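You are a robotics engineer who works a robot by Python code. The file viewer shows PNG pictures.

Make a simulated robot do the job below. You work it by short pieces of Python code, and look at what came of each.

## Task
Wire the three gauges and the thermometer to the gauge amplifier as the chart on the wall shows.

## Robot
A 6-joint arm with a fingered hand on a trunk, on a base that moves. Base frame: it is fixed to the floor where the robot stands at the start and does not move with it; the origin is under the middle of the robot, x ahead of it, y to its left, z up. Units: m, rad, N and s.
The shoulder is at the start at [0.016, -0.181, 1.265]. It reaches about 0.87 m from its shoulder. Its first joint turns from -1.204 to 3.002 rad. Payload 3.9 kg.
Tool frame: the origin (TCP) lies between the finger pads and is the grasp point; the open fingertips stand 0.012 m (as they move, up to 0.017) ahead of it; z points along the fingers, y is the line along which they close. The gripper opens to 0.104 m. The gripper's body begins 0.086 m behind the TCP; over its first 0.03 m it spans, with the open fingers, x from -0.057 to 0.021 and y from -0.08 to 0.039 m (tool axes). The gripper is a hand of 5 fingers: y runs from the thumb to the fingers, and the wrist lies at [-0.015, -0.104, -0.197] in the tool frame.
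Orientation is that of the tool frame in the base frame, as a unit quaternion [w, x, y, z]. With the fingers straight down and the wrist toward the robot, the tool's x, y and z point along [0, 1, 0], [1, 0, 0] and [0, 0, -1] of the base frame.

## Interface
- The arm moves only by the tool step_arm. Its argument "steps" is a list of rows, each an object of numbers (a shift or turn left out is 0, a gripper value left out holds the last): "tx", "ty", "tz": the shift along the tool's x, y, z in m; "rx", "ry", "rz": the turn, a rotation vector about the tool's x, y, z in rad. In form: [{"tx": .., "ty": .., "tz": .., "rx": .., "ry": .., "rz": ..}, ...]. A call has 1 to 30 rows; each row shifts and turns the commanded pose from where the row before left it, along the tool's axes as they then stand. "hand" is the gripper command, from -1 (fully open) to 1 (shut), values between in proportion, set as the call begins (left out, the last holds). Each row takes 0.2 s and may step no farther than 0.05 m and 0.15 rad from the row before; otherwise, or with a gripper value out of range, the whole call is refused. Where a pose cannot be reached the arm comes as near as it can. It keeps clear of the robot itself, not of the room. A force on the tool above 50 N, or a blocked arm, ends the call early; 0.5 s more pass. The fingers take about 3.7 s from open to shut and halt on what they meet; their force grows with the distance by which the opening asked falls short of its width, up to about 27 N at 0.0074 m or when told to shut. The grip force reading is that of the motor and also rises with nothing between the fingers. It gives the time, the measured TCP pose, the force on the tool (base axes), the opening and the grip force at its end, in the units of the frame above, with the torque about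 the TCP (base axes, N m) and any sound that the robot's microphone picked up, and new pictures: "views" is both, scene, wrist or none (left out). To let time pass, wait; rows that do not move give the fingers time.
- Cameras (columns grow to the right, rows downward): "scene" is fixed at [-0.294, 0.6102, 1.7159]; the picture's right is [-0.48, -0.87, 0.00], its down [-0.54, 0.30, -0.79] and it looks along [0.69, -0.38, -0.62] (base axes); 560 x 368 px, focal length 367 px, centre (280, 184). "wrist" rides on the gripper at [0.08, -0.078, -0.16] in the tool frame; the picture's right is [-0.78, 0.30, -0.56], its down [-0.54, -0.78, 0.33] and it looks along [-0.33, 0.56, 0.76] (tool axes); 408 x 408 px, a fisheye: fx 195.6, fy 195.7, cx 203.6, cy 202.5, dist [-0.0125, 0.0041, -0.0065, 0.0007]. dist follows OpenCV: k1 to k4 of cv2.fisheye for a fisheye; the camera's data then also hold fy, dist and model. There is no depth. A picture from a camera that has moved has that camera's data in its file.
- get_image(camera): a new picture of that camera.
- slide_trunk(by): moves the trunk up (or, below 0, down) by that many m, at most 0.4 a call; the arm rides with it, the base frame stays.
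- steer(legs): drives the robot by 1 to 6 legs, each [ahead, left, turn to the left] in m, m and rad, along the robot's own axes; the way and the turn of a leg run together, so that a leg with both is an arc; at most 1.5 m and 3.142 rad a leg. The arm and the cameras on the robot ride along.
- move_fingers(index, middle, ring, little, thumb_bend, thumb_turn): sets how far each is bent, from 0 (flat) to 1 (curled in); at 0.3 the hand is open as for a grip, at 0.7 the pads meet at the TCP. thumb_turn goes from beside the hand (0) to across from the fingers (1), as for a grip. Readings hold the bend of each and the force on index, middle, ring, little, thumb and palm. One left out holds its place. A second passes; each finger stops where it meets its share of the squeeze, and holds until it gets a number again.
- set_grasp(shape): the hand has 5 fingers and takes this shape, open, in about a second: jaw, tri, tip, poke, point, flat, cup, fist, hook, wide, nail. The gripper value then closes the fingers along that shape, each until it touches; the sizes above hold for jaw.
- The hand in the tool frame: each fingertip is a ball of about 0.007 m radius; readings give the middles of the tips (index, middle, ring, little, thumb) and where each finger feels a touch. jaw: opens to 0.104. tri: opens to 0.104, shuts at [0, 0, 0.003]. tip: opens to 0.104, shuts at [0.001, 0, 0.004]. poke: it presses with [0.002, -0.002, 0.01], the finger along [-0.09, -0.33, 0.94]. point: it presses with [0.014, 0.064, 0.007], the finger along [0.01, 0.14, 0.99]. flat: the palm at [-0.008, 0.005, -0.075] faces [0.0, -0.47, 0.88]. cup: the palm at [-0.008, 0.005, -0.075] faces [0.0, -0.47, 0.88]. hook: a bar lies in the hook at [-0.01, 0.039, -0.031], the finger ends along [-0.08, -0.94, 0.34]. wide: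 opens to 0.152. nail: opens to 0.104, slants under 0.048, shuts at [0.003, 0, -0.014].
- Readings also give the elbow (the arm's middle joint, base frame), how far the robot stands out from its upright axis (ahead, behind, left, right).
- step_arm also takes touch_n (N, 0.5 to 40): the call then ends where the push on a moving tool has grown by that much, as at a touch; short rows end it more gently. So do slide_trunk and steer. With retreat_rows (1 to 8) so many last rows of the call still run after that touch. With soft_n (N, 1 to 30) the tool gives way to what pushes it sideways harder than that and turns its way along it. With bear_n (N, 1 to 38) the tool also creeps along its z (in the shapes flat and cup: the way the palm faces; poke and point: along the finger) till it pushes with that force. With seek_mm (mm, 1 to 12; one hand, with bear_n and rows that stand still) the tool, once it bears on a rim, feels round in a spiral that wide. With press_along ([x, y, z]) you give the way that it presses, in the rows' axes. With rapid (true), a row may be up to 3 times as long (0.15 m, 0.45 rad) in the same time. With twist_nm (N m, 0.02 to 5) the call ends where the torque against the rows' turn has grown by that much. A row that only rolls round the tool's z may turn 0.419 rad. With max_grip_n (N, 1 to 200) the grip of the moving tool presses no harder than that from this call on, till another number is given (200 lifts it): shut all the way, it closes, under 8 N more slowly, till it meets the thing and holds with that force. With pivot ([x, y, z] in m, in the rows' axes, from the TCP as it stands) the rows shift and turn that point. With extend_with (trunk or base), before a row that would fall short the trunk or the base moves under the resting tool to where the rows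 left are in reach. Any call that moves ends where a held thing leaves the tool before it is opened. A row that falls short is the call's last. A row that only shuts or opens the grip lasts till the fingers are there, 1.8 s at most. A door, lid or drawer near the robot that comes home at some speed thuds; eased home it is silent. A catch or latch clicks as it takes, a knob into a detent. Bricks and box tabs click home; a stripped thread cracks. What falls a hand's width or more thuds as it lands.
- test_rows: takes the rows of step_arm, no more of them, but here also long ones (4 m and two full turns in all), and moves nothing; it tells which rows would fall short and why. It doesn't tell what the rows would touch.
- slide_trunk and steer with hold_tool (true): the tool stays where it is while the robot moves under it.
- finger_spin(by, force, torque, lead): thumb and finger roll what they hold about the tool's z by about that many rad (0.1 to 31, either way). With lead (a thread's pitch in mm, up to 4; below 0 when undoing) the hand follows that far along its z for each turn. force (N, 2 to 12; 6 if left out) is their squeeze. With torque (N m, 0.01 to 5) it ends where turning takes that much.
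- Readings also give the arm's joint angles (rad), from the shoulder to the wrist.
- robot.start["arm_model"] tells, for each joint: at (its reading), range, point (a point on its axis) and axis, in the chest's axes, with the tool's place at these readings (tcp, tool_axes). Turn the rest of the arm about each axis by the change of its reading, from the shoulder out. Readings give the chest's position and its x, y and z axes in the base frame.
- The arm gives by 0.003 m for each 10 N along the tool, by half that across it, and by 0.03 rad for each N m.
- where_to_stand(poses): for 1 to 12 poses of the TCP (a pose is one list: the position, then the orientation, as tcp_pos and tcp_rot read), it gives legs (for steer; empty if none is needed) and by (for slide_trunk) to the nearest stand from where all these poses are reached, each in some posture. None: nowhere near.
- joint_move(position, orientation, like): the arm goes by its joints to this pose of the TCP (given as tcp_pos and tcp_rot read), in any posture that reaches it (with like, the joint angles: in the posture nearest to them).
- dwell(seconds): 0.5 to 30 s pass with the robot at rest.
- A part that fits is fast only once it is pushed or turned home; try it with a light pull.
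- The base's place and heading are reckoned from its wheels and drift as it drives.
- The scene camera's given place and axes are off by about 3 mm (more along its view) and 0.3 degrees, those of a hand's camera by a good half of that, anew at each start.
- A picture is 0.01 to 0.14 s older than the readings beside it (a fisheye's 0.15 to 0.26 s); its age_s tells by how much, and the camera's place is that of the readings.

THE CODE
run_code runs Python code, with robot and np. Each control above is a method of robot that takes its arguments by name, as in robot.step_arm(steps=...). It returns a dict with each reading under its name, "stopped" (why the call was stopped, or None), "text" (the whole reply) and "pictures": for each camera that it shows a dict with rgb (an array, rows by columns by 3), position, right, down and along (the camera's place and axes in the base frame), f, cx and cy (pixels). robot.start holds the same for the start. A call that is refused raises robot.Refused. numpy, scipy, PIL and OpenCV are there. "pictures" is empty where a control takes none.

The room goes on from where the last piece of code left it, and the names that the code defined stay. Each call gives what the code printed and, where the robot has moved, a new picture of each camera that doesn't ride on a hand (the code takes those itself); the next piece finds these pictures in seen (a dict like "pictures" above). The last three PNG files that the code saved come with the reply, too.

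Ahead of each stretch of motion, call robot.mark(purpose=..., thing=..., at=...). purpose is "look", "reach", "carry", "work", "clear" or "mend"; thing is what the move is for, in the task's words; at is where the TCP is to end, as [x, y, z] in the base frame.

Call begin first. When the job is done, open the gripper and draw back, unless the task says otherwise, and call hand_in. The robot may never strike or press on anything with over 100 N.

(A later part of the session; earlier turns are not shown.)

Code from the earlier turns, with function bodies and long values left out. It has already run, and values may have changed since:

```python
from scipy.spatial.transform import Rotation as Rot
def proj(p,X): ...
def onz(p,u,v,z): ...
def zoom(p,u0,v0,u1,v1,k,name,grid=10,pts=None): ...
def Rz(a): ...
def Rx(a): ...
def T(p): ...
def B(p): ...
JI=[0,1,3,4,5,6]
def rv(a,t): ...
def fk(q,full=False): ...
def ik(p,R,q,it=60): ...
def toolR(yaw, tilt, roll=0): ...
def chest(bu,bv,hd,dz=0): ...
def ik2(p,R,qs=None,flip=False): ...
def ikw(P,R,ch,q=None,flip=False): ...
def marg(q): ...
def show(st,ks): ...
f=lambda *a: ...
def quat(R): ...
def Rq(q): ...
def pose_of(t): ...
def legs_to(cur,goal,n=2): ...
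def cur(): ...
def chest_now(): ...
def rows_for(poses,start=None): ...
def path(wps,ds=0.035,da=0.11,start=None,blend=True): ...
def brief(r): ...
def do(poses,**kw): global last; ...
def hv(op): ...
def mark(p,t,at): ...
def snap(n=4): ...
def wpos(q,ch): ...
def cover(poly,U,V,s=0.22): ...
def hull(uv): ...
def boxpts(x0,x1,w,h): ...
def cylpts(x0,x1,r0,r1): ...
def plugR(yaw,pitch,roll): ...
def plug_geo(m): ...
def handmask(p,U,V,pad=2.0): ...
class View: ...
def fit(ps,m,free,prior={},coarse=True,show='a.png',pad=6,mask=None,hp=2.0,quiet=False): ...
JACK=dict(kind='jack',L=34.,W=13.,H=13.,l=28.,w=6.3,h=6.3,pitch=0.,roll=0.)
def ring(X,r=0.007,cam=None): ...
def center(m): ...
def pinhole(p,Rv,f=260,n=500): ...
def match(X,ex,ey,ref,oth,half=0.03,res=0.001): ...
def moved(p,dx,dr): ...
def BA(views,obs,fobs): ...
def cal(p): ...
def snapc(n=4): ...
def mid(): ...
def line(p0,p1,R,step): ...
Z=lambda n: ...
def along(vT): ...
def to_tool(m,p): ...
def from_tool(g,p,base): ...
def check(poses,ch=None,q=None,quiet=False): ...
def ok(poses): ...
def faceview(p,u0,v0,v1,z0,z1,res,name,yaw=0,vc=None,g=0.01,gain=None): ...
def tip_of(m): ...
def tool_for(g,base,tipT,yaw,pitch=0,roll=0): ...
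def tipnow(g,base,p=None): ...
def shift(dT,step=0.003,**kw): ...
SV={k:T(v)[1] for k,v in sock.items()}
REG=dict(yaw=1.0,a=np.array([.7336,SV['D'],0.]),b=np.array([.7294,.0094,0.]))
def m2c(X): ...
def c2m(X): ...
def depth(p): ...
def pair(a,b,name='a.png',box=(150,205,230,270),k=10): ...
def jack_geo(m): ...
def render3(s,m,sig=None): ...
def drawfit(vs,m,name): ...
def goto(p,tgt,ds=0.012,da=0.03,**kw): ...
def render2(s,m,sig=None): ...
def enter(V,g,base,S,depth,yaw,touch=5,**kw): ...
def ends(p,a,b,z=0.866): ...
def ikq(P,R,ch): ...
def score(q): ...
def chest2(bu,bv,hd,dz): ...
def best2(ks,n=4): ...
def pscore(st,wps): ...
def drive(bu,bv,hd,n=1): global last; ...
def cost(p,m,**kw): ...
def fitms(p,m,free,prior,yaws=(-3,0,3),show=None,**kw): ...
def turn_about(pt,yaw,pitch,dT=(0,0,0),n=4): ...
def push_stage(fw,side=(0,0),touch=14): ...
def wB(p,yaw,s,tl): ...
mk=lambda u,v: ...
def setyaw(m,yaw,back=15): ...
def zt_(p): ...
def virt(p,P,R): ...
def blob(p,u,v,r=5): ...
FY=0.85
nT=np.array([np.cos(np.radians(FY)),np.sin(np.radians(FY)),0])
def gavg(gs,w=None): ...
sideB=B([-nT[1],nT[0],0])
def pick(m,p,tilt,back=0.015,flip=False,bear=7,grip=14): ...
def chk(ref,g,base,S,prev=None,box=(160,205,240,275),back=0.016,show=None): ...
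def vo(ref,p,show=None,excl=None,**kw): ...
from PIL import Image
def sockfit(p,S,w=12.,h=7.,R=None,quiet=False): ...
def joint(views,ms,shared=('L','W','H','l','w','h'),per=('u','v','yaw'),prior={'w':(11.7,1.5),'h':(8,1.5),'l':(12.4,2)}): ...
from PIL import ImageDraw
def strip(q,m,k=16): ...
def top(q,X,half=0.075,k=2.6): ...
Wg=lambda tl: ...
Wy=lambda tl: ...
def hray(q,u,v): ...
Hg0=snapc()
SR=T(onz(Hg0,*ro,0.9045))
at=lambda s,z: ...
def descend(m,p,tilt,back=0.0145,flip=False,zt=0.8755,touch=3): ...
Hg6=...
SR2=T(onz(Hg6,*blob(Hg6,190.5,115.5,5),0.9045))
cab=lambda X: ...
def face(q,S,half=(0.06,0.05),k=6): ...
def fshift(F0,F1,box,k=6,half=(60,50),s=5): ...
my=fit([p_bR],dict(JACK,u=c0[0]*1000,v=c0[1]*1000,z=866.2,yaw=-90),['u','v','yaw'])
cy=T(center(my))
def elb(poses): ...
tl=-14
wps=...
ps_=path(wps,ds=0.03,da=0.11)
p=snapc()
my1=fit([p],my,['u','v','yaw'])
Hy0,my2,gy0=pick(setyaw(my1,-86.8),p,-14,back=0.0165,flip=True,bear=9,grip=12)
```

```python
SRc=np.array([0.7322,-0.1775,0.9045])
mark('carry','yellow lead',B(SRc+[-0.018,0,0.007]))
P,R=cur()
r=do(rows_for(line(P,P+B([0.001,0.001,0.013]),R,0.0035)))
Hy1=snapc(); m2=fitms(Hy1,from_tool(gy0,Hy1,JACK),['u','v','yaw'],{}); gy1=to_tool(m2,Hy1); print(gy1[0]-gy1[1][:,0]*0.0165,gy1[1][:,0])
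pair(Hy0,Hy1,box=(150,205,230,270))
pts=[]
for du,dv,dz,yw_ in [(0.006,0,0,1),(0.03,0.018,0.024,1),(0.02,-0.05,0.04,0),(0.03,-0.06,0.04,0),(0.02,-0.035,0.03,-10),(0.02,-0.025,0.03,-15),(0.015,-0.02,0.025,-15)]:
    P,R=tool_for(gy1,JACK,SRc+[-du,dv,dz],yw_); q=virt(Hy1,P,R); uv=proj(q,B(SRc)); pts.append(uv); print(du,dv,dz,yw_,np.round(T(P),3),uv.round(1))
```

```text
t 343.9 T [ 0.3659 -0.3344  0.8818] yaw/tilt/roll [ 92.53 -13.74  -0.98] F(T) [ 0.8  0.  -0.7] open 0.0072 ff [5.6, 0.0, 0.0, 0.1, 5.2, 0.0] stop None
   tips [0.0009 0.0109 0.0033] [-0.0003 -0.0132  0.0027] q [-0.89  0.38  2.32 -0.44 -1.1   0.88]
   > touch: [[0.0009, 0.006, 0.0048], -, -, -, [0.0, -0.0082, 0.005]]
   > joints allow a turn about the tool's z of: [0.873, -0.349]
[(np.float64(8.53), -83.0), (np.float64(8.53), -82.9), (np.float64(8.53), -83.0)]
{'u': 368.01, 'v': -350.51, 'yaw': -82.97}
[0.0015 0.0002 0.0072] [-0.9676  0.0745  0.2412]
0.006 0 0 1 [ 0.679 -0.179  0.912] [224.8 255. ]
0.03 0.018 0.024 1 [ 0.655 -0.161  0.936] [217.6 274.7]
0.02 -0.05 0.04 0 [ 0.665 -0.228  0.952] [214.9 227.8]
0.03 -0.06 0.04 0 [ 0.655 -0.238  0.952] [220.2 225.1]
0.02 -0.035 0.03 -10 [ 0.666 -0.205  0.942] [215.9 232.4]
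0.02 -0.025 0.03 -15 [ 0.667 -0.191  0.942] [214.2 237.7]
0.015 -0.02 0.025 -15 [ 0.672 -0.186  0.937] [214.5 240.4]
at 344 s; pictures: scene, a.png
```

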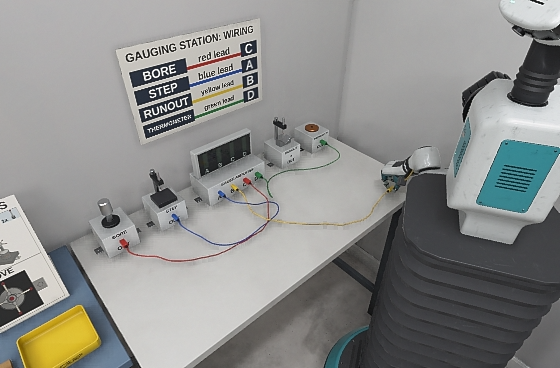

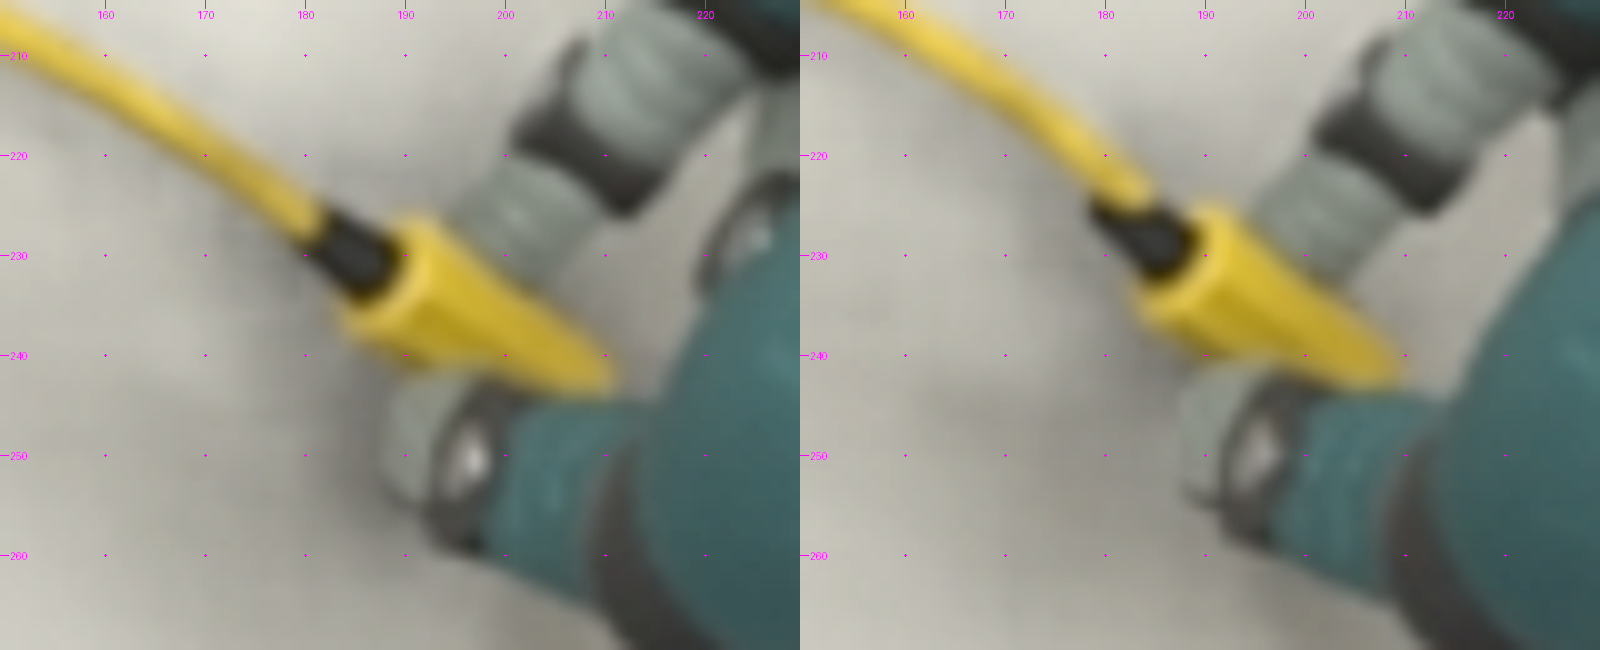

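```python
Pv,Rv=tool_for(gy1,JACK,SRc+[-0.022,-0.044,0.034],-3); print(proj(virt(Hy1,Pv,Rv),B(SRc)))
wps=[(B([0.40,-0.315,0.918]),toolR(95,-14,-1)),(B([0.53,-0.26,0.948]),toolR(120,-14,-1)),(B([0.61,-0.235,0.953]),toolR(151,-14,-1)),(Pv,Rv)]
ps_=path(wps,ds=0.018,da=0.08); print(len(ps_)); elb(ps_)
if ok(ps_+[tool_for(gy1,JACK,SRc+[-0.006,0,0],FY),tool_for(gy1,JACK,SRc+[0.042,0,0],FY+5)]):
    r=do(ps_); Hy2=snapc(); zoom(Hy2,0,0,408,408,3,'b.png',grid=0,pts=proj(Hy2,B(SRc))[None]); pair(Hy1,Hy2,box=(160,205,240,275))
```

```text
[217.2901 230.2006]
25
elbow v min -0.504 z min 1.107
err 0.0001 min [-0.88  0.43  1.   -0.41 -1.35 -1.45] max [ 0.64  0.89  2.39  1.16 -0.97  0.9 ] end [ 0.64  0.53  1.    1.03 -1.35 -1.45] step 0.40
every row is in reach
t 350.0 T [ 0.6624 -0.2182  0.9461] yaw/tilt/roll [172.6  -13.6   -0.78] F(T) [ 0.9 -0.1  0.1] open 0.0075 ff [5.3, 0.0, 0.1, 0.0, 5.2, 0.0] stop None
   tips [0.0014 0.0097 0.0044] [-0.0014 -0.0138  0.0033] q [ 0.21  0.76  1.63  1.14 -1.24 -0.96]
   > touch: [[0.0019, 0.0061, 0.0053], -, -, -, [-0.0001, -0.0075, 0.0051]]
   > joints allow a turn about the tool's z of: [3.491, -1.047]
at 350 s; pictures: scene, b.png, a.png
```

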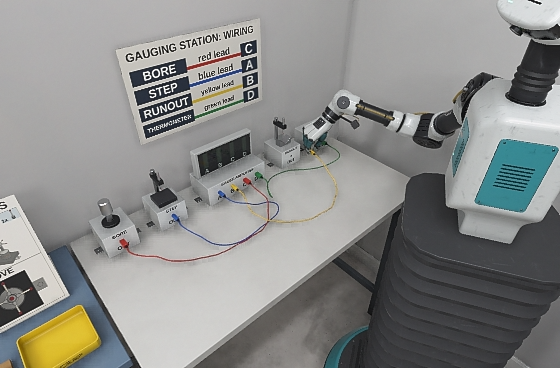

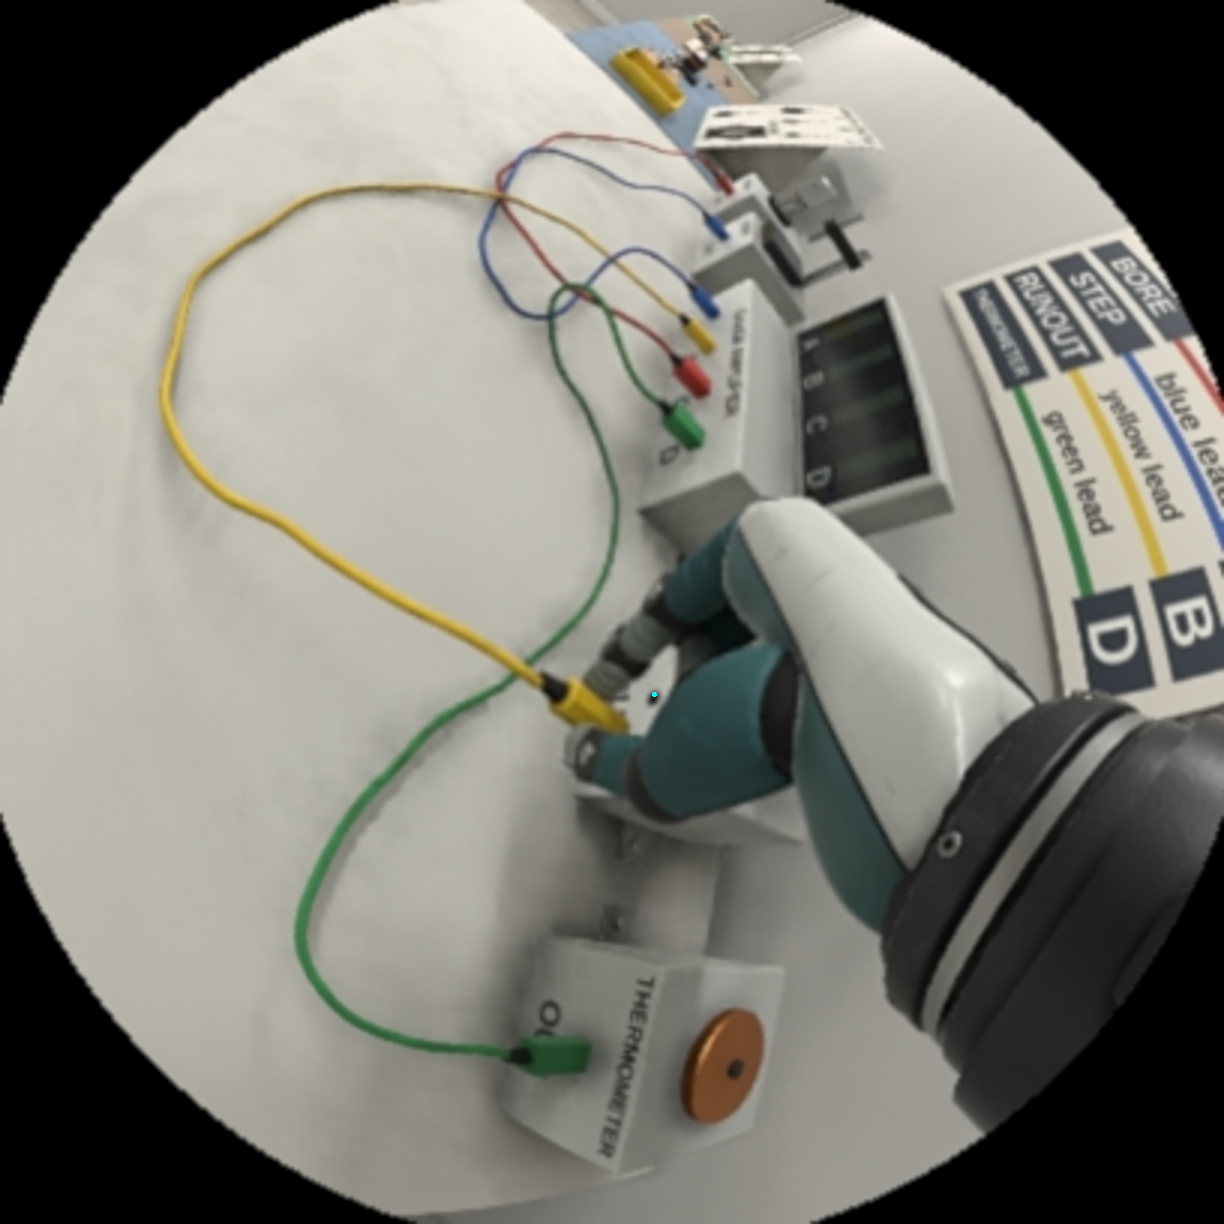

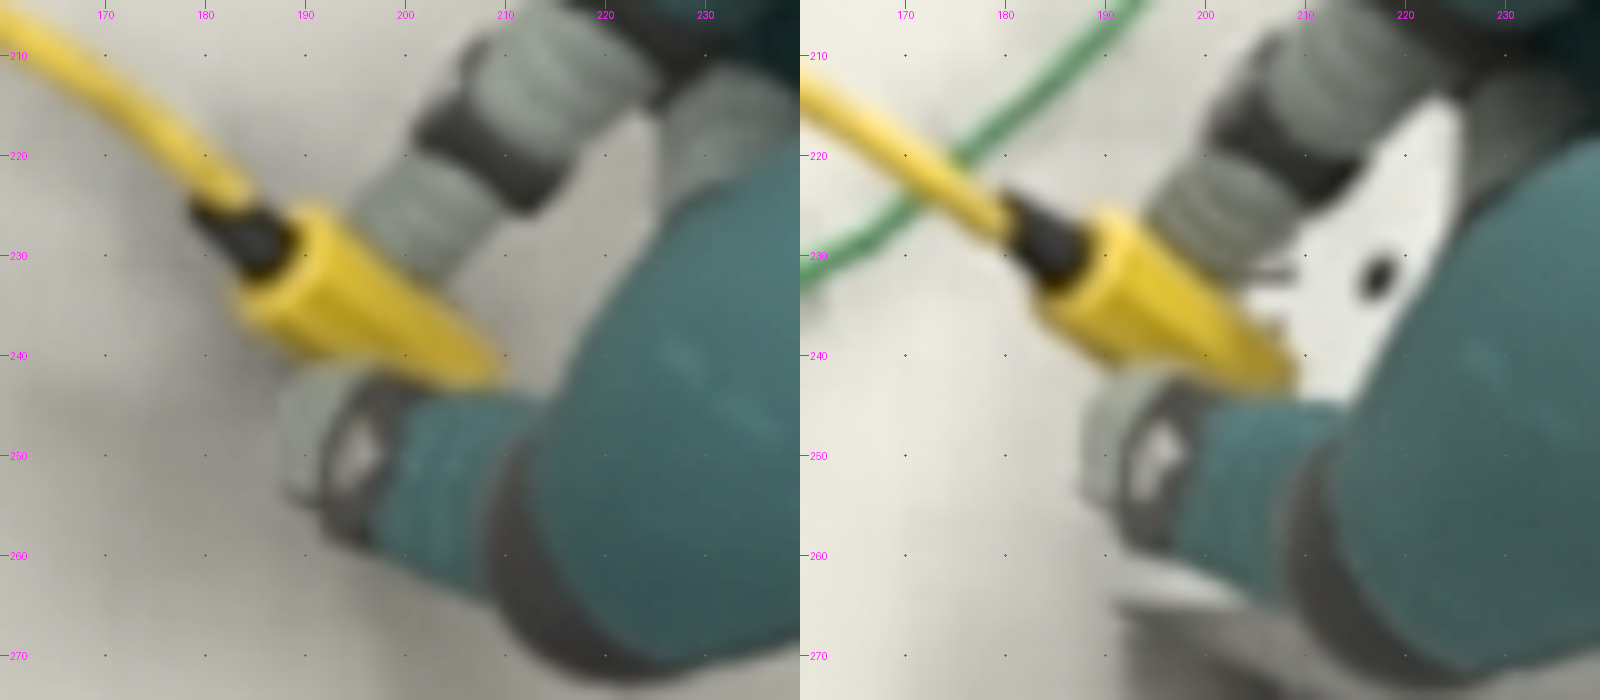

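```python
rpx=blob(Hy2,217.3,232.2,4); print(rpx)
SRn=T(onz(Hy2,*rpx,0.9045)); print(SRn,SRc,T(Hy2['tp']))
REG.update(a=np.array([0.7336,SV['RUNOUT'],0]),b=np.array([SRn[0],SRn[1],0])); HR=Hy2
m_=fitms(Hy2,from_tool(gy1,Hy2,JACK),['u','v','yaw'],{},show='c.png',mask=lambda u,v:~((u>203)&(v<u+32)&(v>228))); gy2=to_tool(m_,Hy2); print(gy2[0]-gy2[1][:,0]*0.0165,gy2[1][:,0])
gy=gavg([gy1,gy2])
st=(Hy2['tp'],Hy2['tR'])
ps_=path([tool_for(gy,JACK,SRn+[-0.016,-0.01,0.014],FY),tool_for(gy,JACK,SRn-0.006*nT,FY)],ds=0.009,da=0.03,start=st)
r=do(rows_for(ps_,st))
Hy3,Vy3,gy3=chk(HR,gy,JACK,SRn,Hy2,show='b.png',back=0.0165)
```

```text
[217.4425 232.4094]
[ 0.7322 -0.1795  0.9045] [ 0.7322 -0.1775  0.9045] [ 0.6627 -0.2181  0.9459]
[(np.float64(10.42), -3.8), (np.float64(10.42), -3.8), (np.float64(10.43), -3.7)]
{'u': 679.41, 'v': -219.9, 'yaw': -3.83}
[ 0.0014 -0.0008  0.0072] [-0.9687  0.0579  0.2412]
t 352.1 T [ 0.6777 -0.178   0.9113] yaw/tilt/roll [176.72 -14.04  -1.18] F(T) [-0.  -0.6 -0.5] open 0.0075 ff [5.3, 0.0, 0.0, 0.0, 5.2, 0.1] stop None
   tips [0.0014 0.0097 0.0044] [-0.0014 -0.0138  0.0033] q [ 0.35  0.58  1.45  1.04 -1.29 -1.15]
   > touch: [[0.0023, 0.0046, 0.0045], -, -, -, [-0.0001, -0.0078, 0.0047]]
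   > joints allow a turn about the tool's z of: [4.014, -1.745]
vo [-2.03 -3.98  1.18 -0.06 -0.01 -0.04] sd [0.28 0.32 0.27 0.06 0.1  0.08] n 27 med px 0.31
[(np.float64(10.13), 1.2), (np.float64(10.13), 1.3), (np.float64(10.13), 1.3)]
{'u': 692.86, 'v': -182.97, 'yaw': 1.23}
in tool [ 0.002  -0.0007  0.0071] [-0.9676  0.0745  0.2412]
tip-S old g: vo [-8.5 -2.8  1.3] read [-6.4  1.2  0.1] | new g [-9.  -2.8  1.3] front-S [-39.3  -3.4   1.2]
at 352 s; pictures: scene, c.png, b.png, a.png
```

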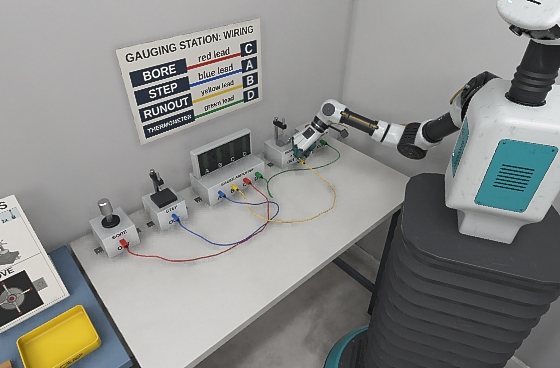

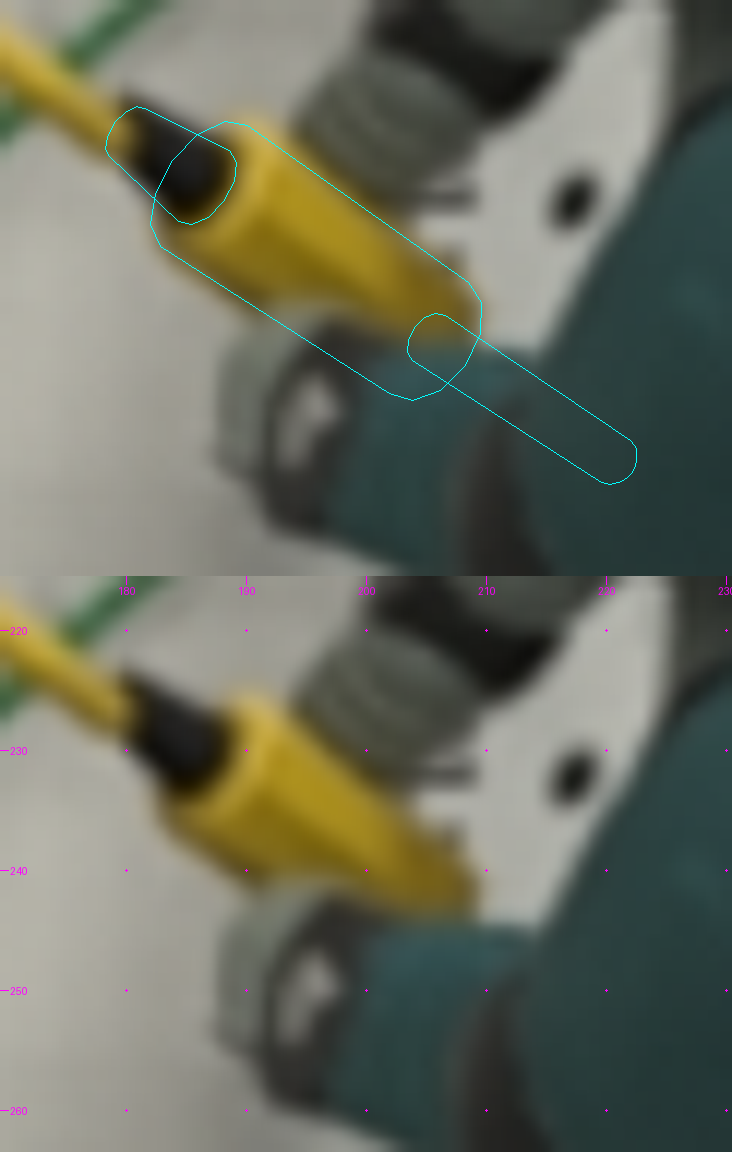

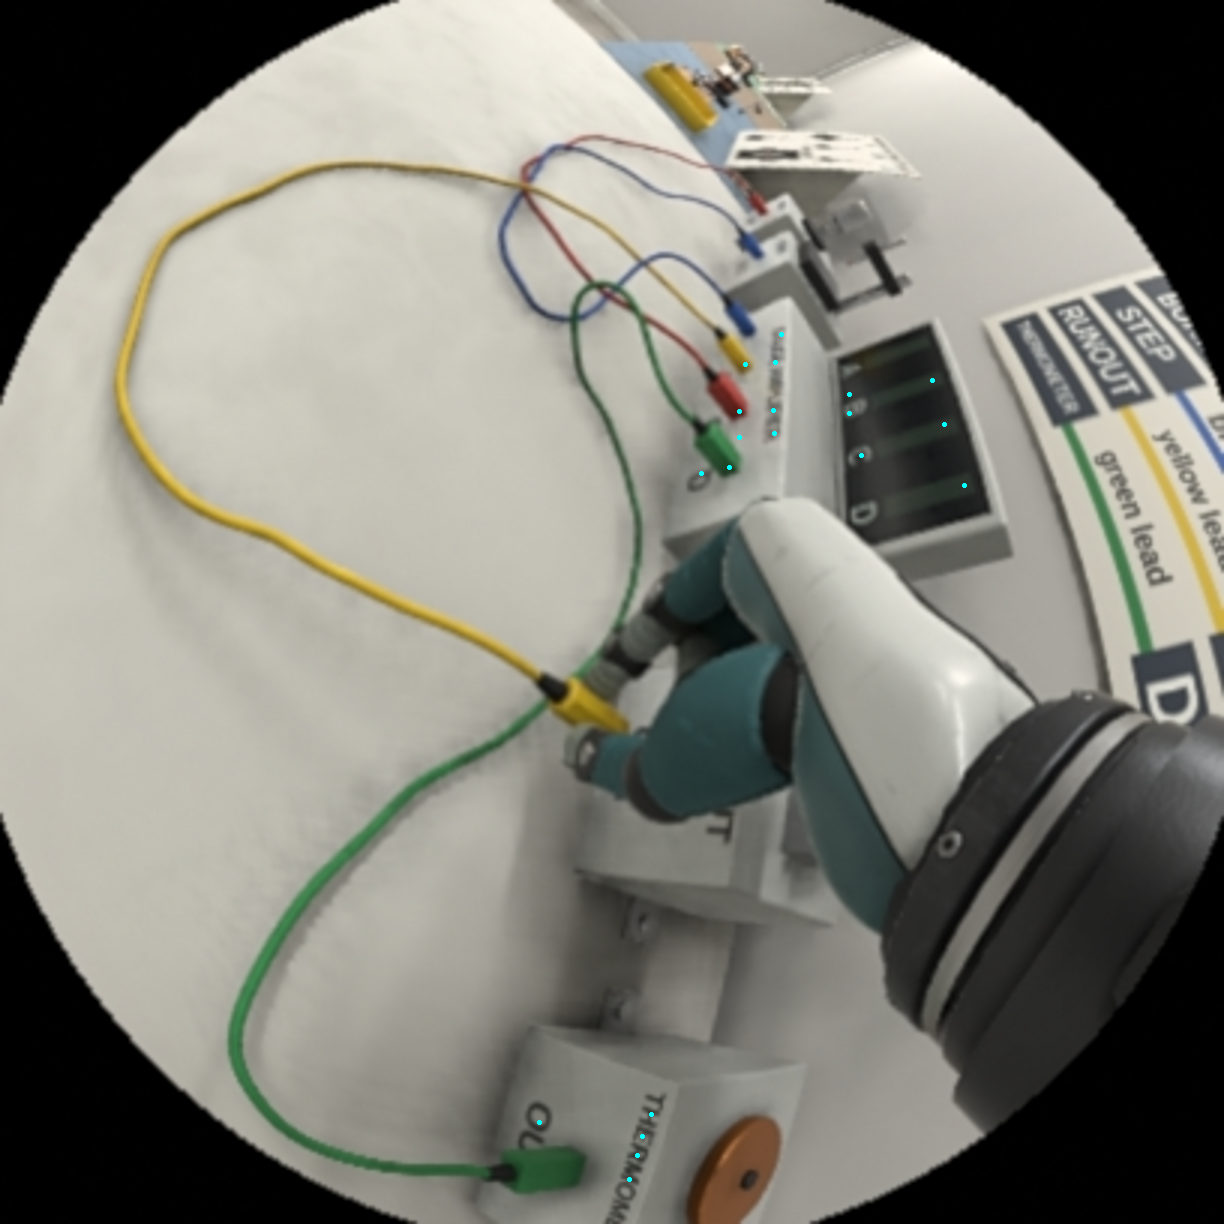

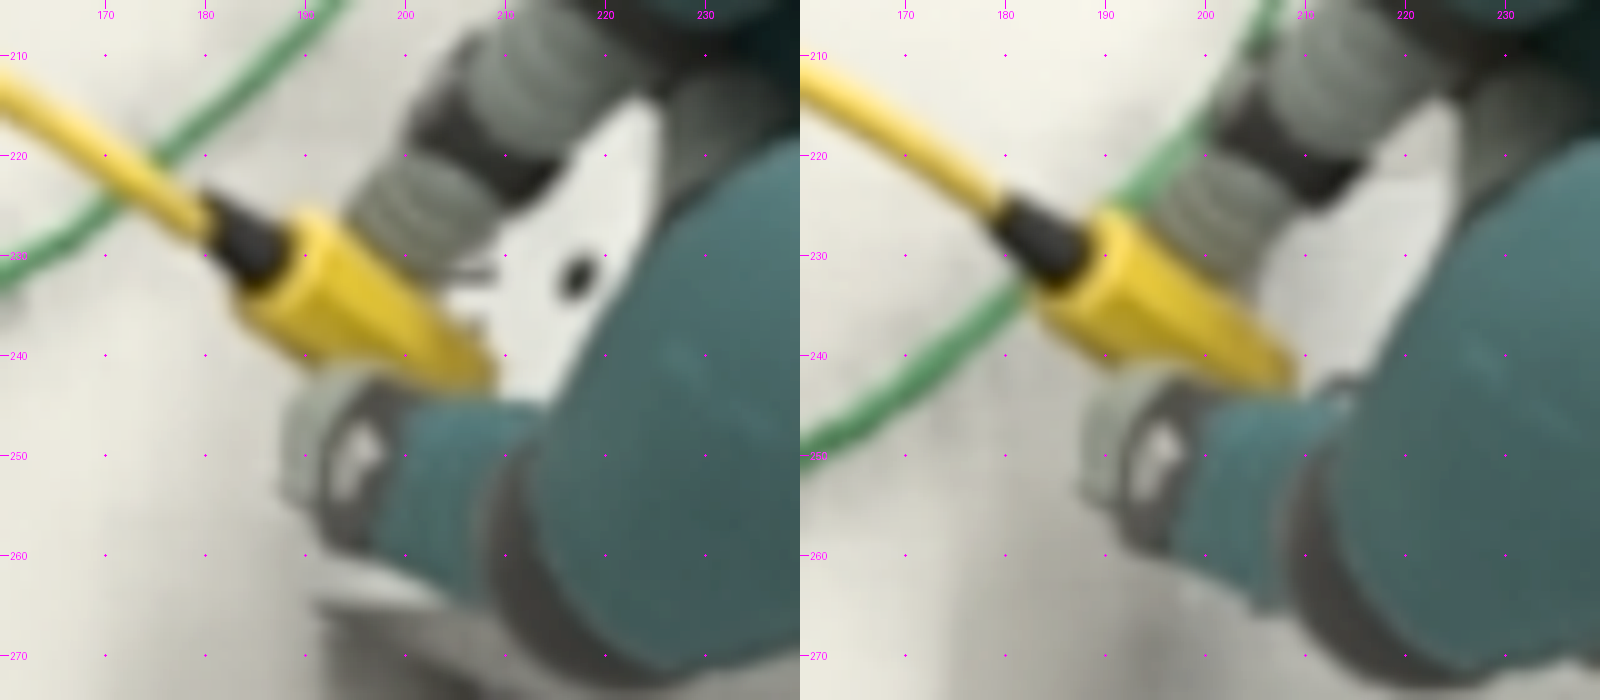

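```python
F0,F1=face(Hg6,SR2),face(Vy3,SRn)
im=Image.fromarray((np.hstack([F0,F1])*1.3).clip(0,255).astype(np.uint8)); D=ImageDraw.Draw(im)
for x in range(0,1440,60):
    for y in range(0,600,60): D.ellipse([x-1,y-1,x+1,y+1],fill='magenta')
im.save('a.png')
s1=fshift(F0,F1,(31,-31,45,-17)); s1=fshift(face(Hg0,SR),F1,(31,-31,45,-17)); s2=fshift(F0,face(Hy3,SRn),(35,-33,49,-19),s=7)
```

```text
face content appears shifted in new view by dv -0.67 dz -0.17  (ncc 0.94)
face content appears shifted in new view by dv -0.33 dz -0.67  (ncc 0.96)
face content appears shifted in new view by dv 2.83 dz 4.33  (ncc 0.93)
at 352 s; pictures: a.png
```

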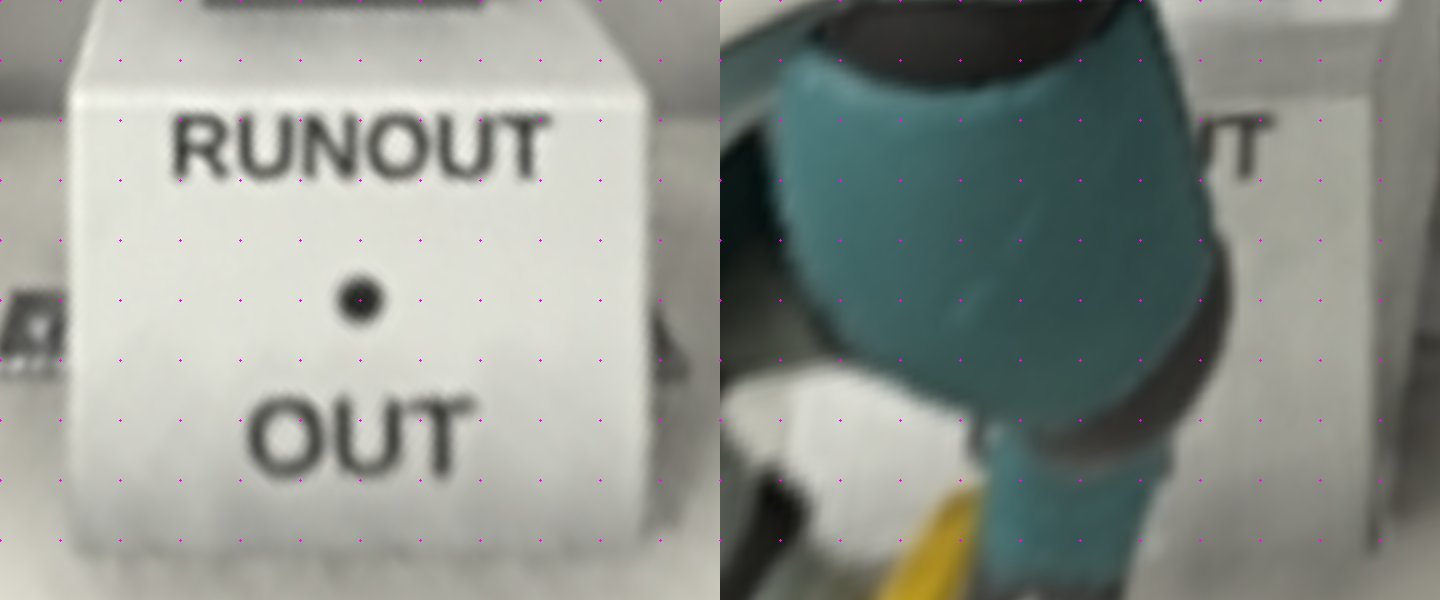

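```python
SRv=SRn+np.array([-0.0005,-0.0007,0.0003]); gy=gavg([gy3,gy])
mark('work','yellow lead',tool_for(gy,JACK,SRv+0.03*nT,FY)[0])
r=enter(Vy3,gy,JACK,SRv,0.0135,FY,touch=3.5)
Hy4,Vy4,gy4=chk(Vy3,gy,JACK,SRv,Hy3,back=0.0165)
```

```text
t 356.8 T [ 0.6982 -0.1772  0.9107] yaw/tilt/roll [176.72 -14.04  -1.18] F(T) [-1.4  1.4  0. ] open 0.0068 ff [10.1, 0.0, 0.0, 0.1, 9.0, 0.1] stop stopped in row 20: the force on the tool changed by as much as was asked; the commanded pose now lies on the row's line, as far along as the tool got
   tips [0.0002 0.0097 0.0045] [ 0.0003 -0.0131  0.0027] q [ 0.43  0.56  1.33  1.02 -1.3  -1.21]
   > touch: [[0.0005, 0.0062, 0.0048], -, -, -, [0.0015, -0.0077, 0.0043]]
   > joints allow a turn about the tool's z of: [3.84, -0.873]
   > stopped in row 20: the force on the tool changed by as much as was asked; the commanded pose now lies on the row's line, as far along as the tool got
vo [-0.45 -2.19  0.29 -0.07 -0.02 -0.04] sd [0.17 0.18 0.18 0.04 0.08 0.06] n 44 med px 0.19
[(np.float64(10.15), 4.3), (np.float64(10.15), 4.3), (np.float64(10.15), 4.3)]
{'u': 712.91, 'v': -179.2, 'yaw': 4.25}
in tool [ 0.0031 -0.0009  0.0068] [-0.9622  0.1273  0.2408]
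tip-S old g: vo [13.   0.9 -1.1] read [13.4  3.1 -1.4] | new g [11.4  3.3 -1.1] front-S [-18.8   1.   -1.2]
at 357 s; pictures: scene, a.png
```

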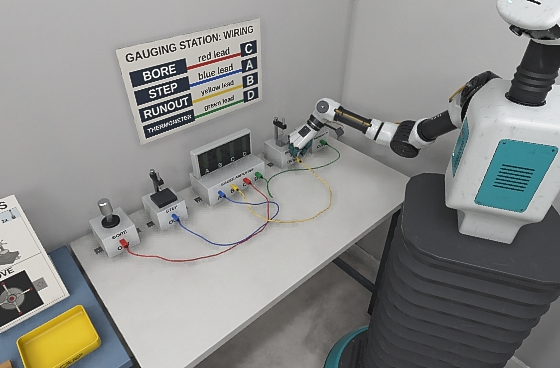

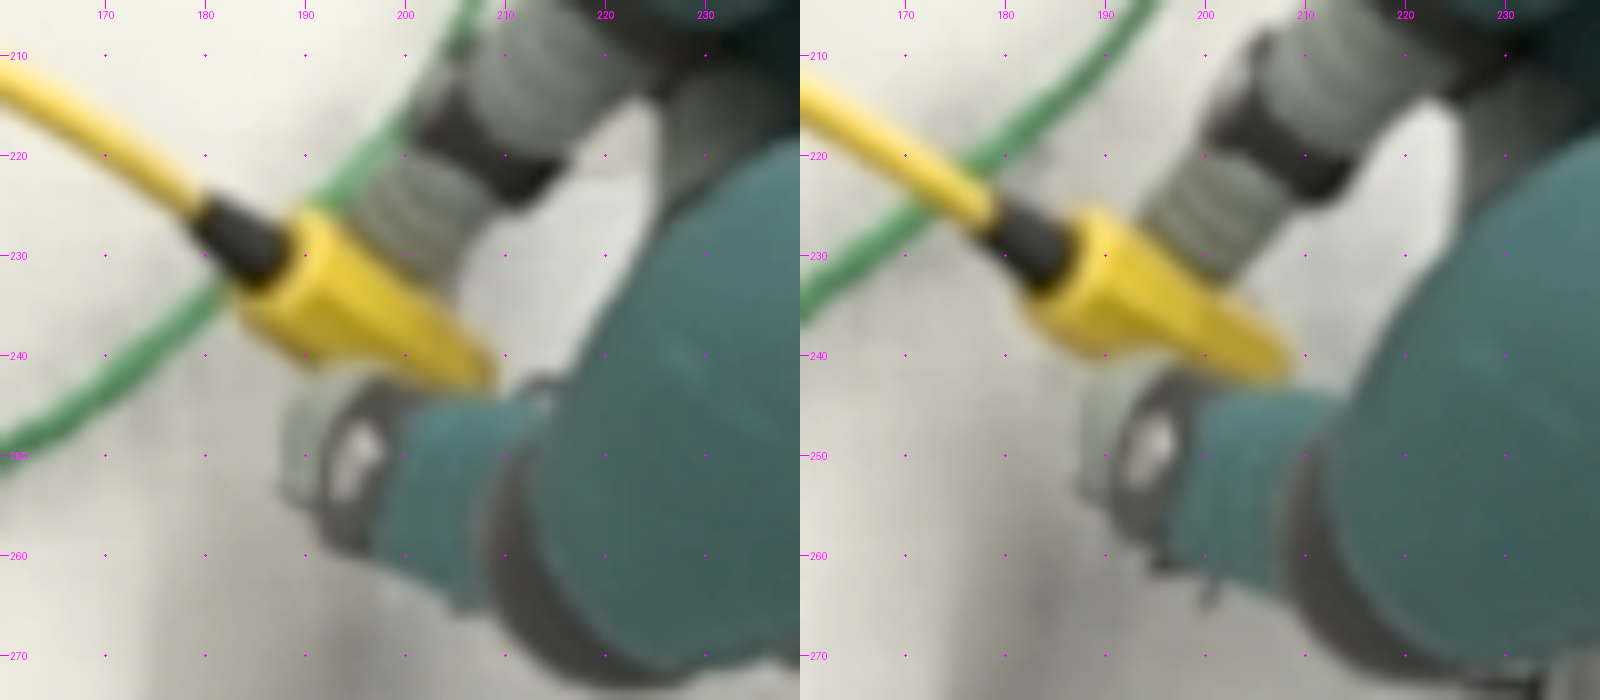

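```python
P,R=cur()
R1=Rot.from_rotvec(sideB*np.radians(0.6)).as_matrix()@R
P1=P+B(nT)*0.003+B([0,0.0,0.0012]); P2=P1+B(nT)*0.008+B([0,0.0,0.0002])
r=do(rows_for(path([(P1,R1)],ds=0.0013)+line(P1,P2,R1,0.0013))+Z(3),hand=1.0,max_grip_n=15,touch_n=10)
print(np.round(T(r.get('mean force',r['force'])),1),np.round(T(r['wrist_torque']),3))
Hy5,Vy5,gy5=chk(Vy3,gy,JACK,SRv,Hy4,back=0.0165)
```

```text
t 359.6 T [ 0.7053 -0.1771  0.9124] yaw/tilt/roll [176.87 -13.32  -0.87] F(T) [-5.9  1.1  0.8] open 0.0068 ff [15.2, 0.0, 0.1, 0.0, 13.5, 0.0] stop None
   tips [0.0041 0.0084 0.004 ] [ 0.0009 -0.0129  0.0025] q [ 0.49  0.55  1.26  1.01 -1.32 -1.24]
   > mean force: [-6.52, -0.37, 0.69]
   > touch: [[0.0045, 0.0052, 0.0058], -, -, -, [0.0009, -0.0078, 0.0048]]
   > joints allow a turn about the tool's z of: [3.665, -0.698]
[-6.4  1.   0.7] [ 0.026  0.025 -0.01 ]
vo [-0.53 -2.39 -0.8  -0.    0.07 -0.06] sd [0.18 0.18 0.18 0.05 0.08 0.06] n 43 med px 0.24
[(np.float64(8.35), 3.6), (np.float64(8.35), 3.7), (np.float64(8.35), 3.7)]
{'u': 718.98, 'v': -179.69, 'yaw': 3.58}
in tool [ 0.0046 -0.0018  0.0064] [-0.9639  0.1135  0.2409]
tip-S old g: vo [20.6  1.5 -0.6] read [21.1  4.   0.3] | new g [17.5  2.4 -0.6] front-S [-12.7   0.5  -0.2]
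at 360 s; pictures: scene, a.png
```

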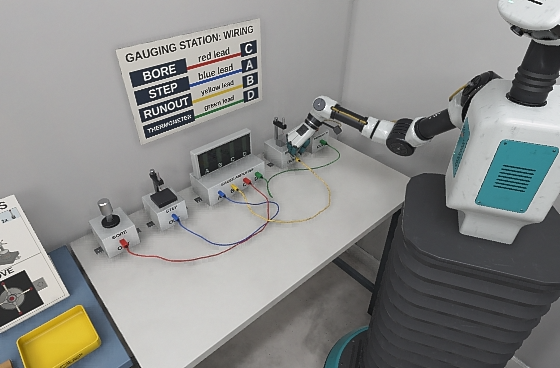

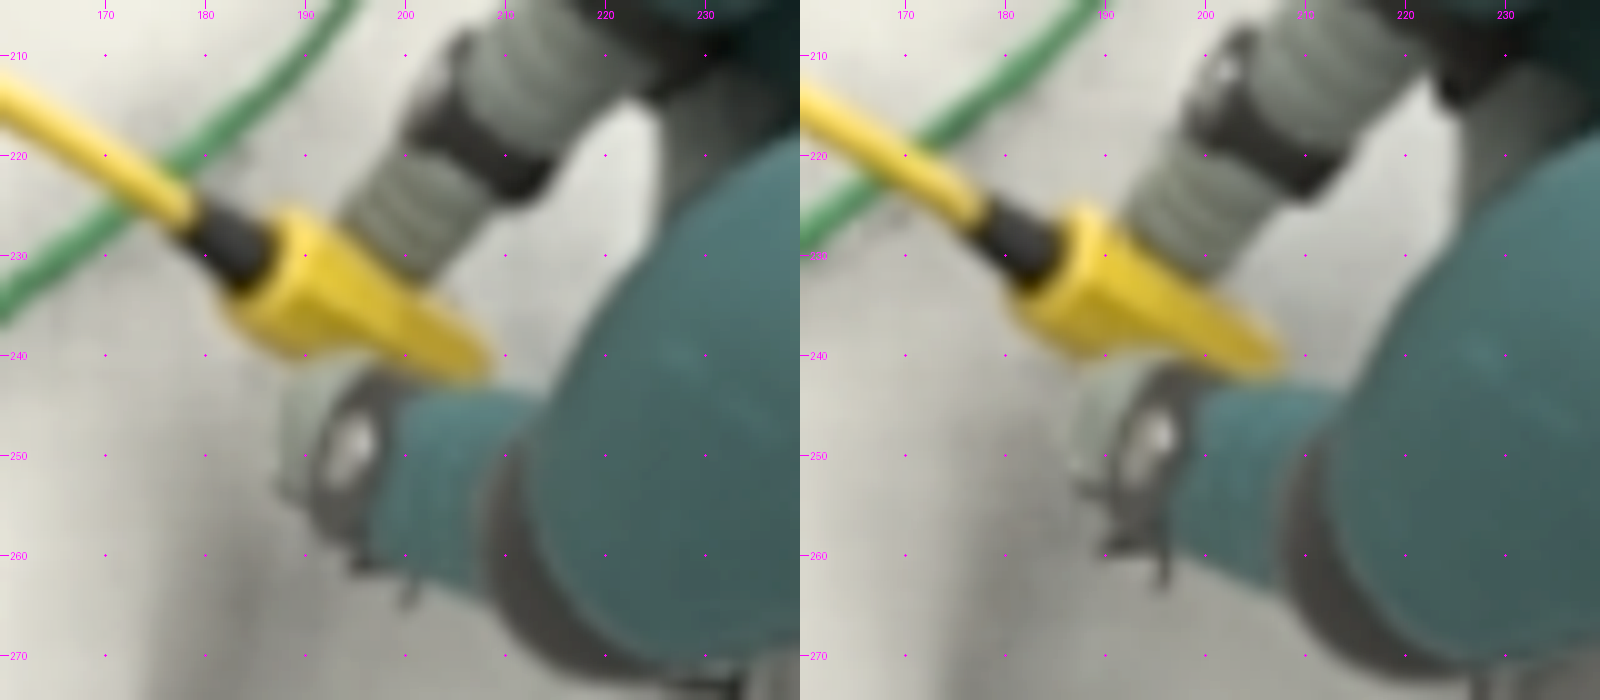

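```python
P,R=cur()
R1=Rz(np.radians(4.0))@Rot.from_rotvec(sideB*np.radians(0.3)).as_matrix()@R
P1=P+B(nT)*0.002+B([0,0.0007,0.0003]); P2=P1+B(nT)*0.007+B([0,0.0,0.0002])
r=do(rows_for(path([(P1,R1)],ds=0.0013,da=0.025)+line(P1,P2,R1,0.0013))+Z(3),touch_n=8)
print(np.round(T(r.get('mean force',r['force'])),1),np.round(T(r['wrist_torque']),3))
Hy6,Vy6,gy6=chk(Vy3,gy,JACK,SRv,Hy5,back=0.0165)
```

```text
t 362.8 T [ 0.7162 -0.1769  0.9178] yaw/tilt/roll [-179.44  -13.07   -1.05] F(T) [-1.5 -0.7  5.8] open 0.0058 ff [0.0, 0.1, 0.0, 0.1, 5.6, 0.1] stop stopped in row 13: the force on the tool changed by as much as was asked; the commanded pose now lies on the row's line, as far along as the tool got
   tips [0.002  0.0053 0.0032] [ 0.0012 -0.0074  0.0025] q [ 0.56  0.54  1.16  1.03 -1.37 -1.34]
   > mean force: [-7.5, -1.27, 5.98]
   > touch: [-, -, -, -, [0.0018, -0.0028, 0.0048]]
   > joints allow a turn about the tool's z of: [3.491, -0.524]
   > stopped in row 13: the force on the tool changed by as much as was asked; the commanded pose now lies on the row's line, as far along as the tool got
[-7.6  0.4  6. ] [-0.035  0.028  0.   ]
vo [-0.66 -1.87  0.01 -0.02  0.06 -0.03] sd [0.2  0.18 0.21 0.06 0.09 0.06] n 37 med px 0.36
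[(np.float64(10.98), -9.4), (np.float64(10.98), -9.1), (np.float64(10.99), -8.7)]
{'u': 728.88, 'v': -187.22, 'yaw': -9.36}
in tool [ 0.0048 -0.0057  0.0063] [-0.9558 -0.1775  0.2343]
tip-S old g: vo [30.6  4.9  5.4] read [31.3  6.8  5.4] | new g [ 27.1 -11.9   5.4] front-S [-2.8 -7.   5.9]
at 363 s; pictures: scene, a.png
```

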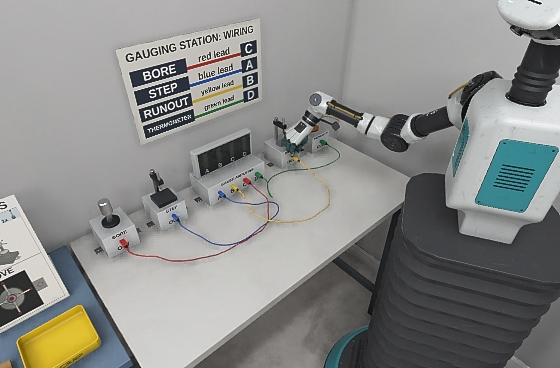

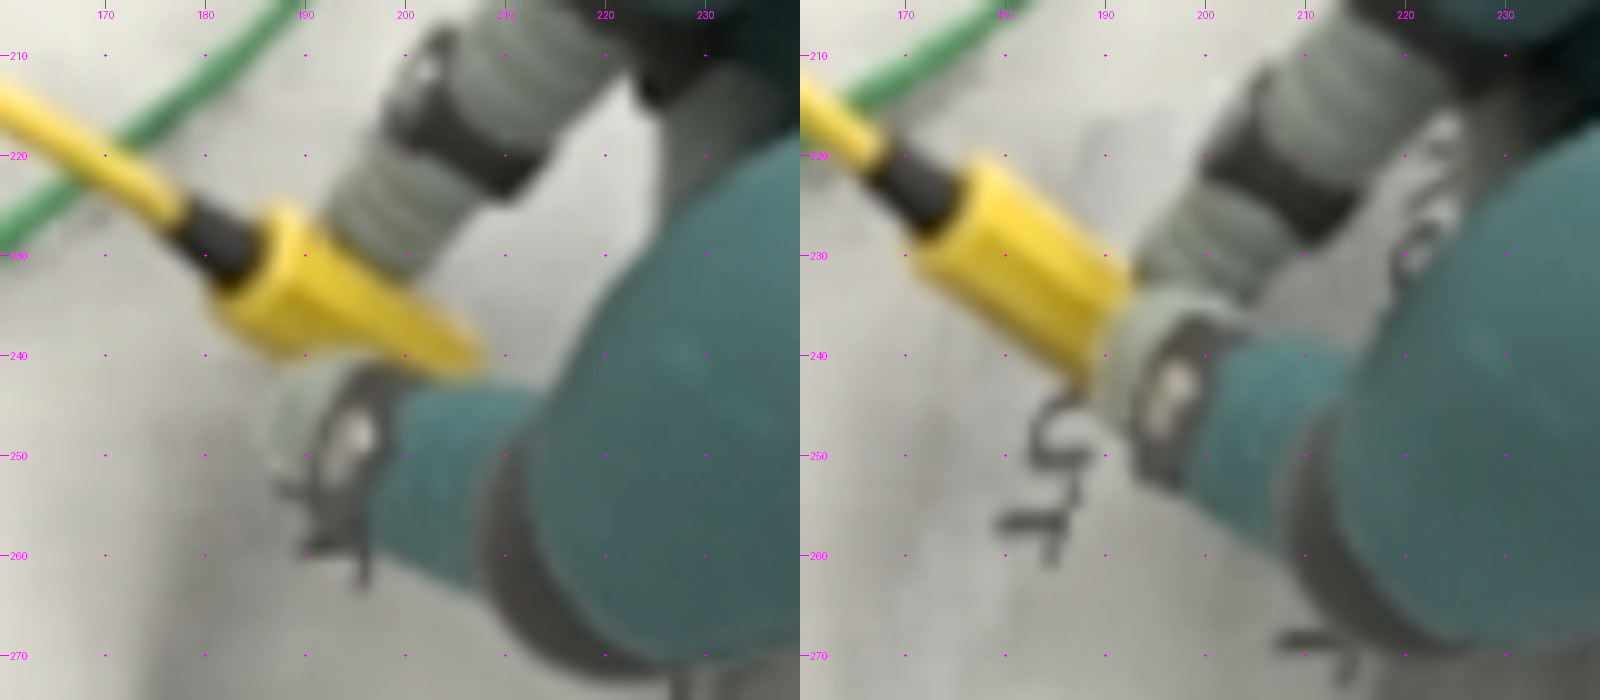

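```python
P,R=cur()
mark('mend','yellow lead',B(SRv+[-0.03,0,0.005]))
Rn=toolR(181,-17,0)
r=do(rows_for([(P+B([0,0,0.003]),R)]+path([(P+B([-0.011,0,0.003]),Rn)],ds=0.003,da=0.02,start=(P+B([0,0,0.003]),R)))+Z(1),hand=hv(0.02))
Hy7=snapc(); Vy7=vo(Vy3,Hy7); print(T(Vy7['tp']),T(Hy7['tp']))
m7=fitms(Vy7,dict(JACK,u=721,v=SRv[1]*1000,z=904.6,yaw=FY),['u','v','yaw'],{},show='b.png'); g7=to_tool(m7,Vy7); print(g7[0]-g7[1][:,0]*0.016,g7[1][:,0],SRv); pair(Hy6,Hy7,box=(160,205,240,275))
```

```text
t 364.8 T [ 0.705  -0.1759  0.9177] yaw/tilt/roll [-179.01  -16.19    0.18] F(T) [-0.9  0.1  0.2] open 0.0216 ff [0.0, 0.0, 0.1, 0.0, 0.0, 0.0] stop None
   tips [-0.0008  0.017   0.0042] [-0.0001 -0.0187  0.003 ] q [ 0.47  0.55  1.31  1.01 -1.33 -1.29]
   > joints allow a turn about the tool's z of: [4.014, -1.047]
vo [-0.69 -1.95  0.16 -0.06 -0.01 -0.09] sd [0.18 0.18 0.19 0.05 0.08 0.06] n 43 med px 0.23
[ 0.7051 -0.1781  0.9184] [ 0.7058 -0.1761  0.9182]
[(np.float64(9.18), 3.2), (np.float64(9.18), 3.2), (np.float64(9.18), 3.3)]
{'u': 721.02, 'v': -178.89, 'yaw': 3.16}
[ 0.004  -0.0016  0.0132] [-0.9591  0.0393  0.2803] [ 0.7317 -0.1802  0.9048]
at 365 s; pictures: scene, b.png, a.png
```

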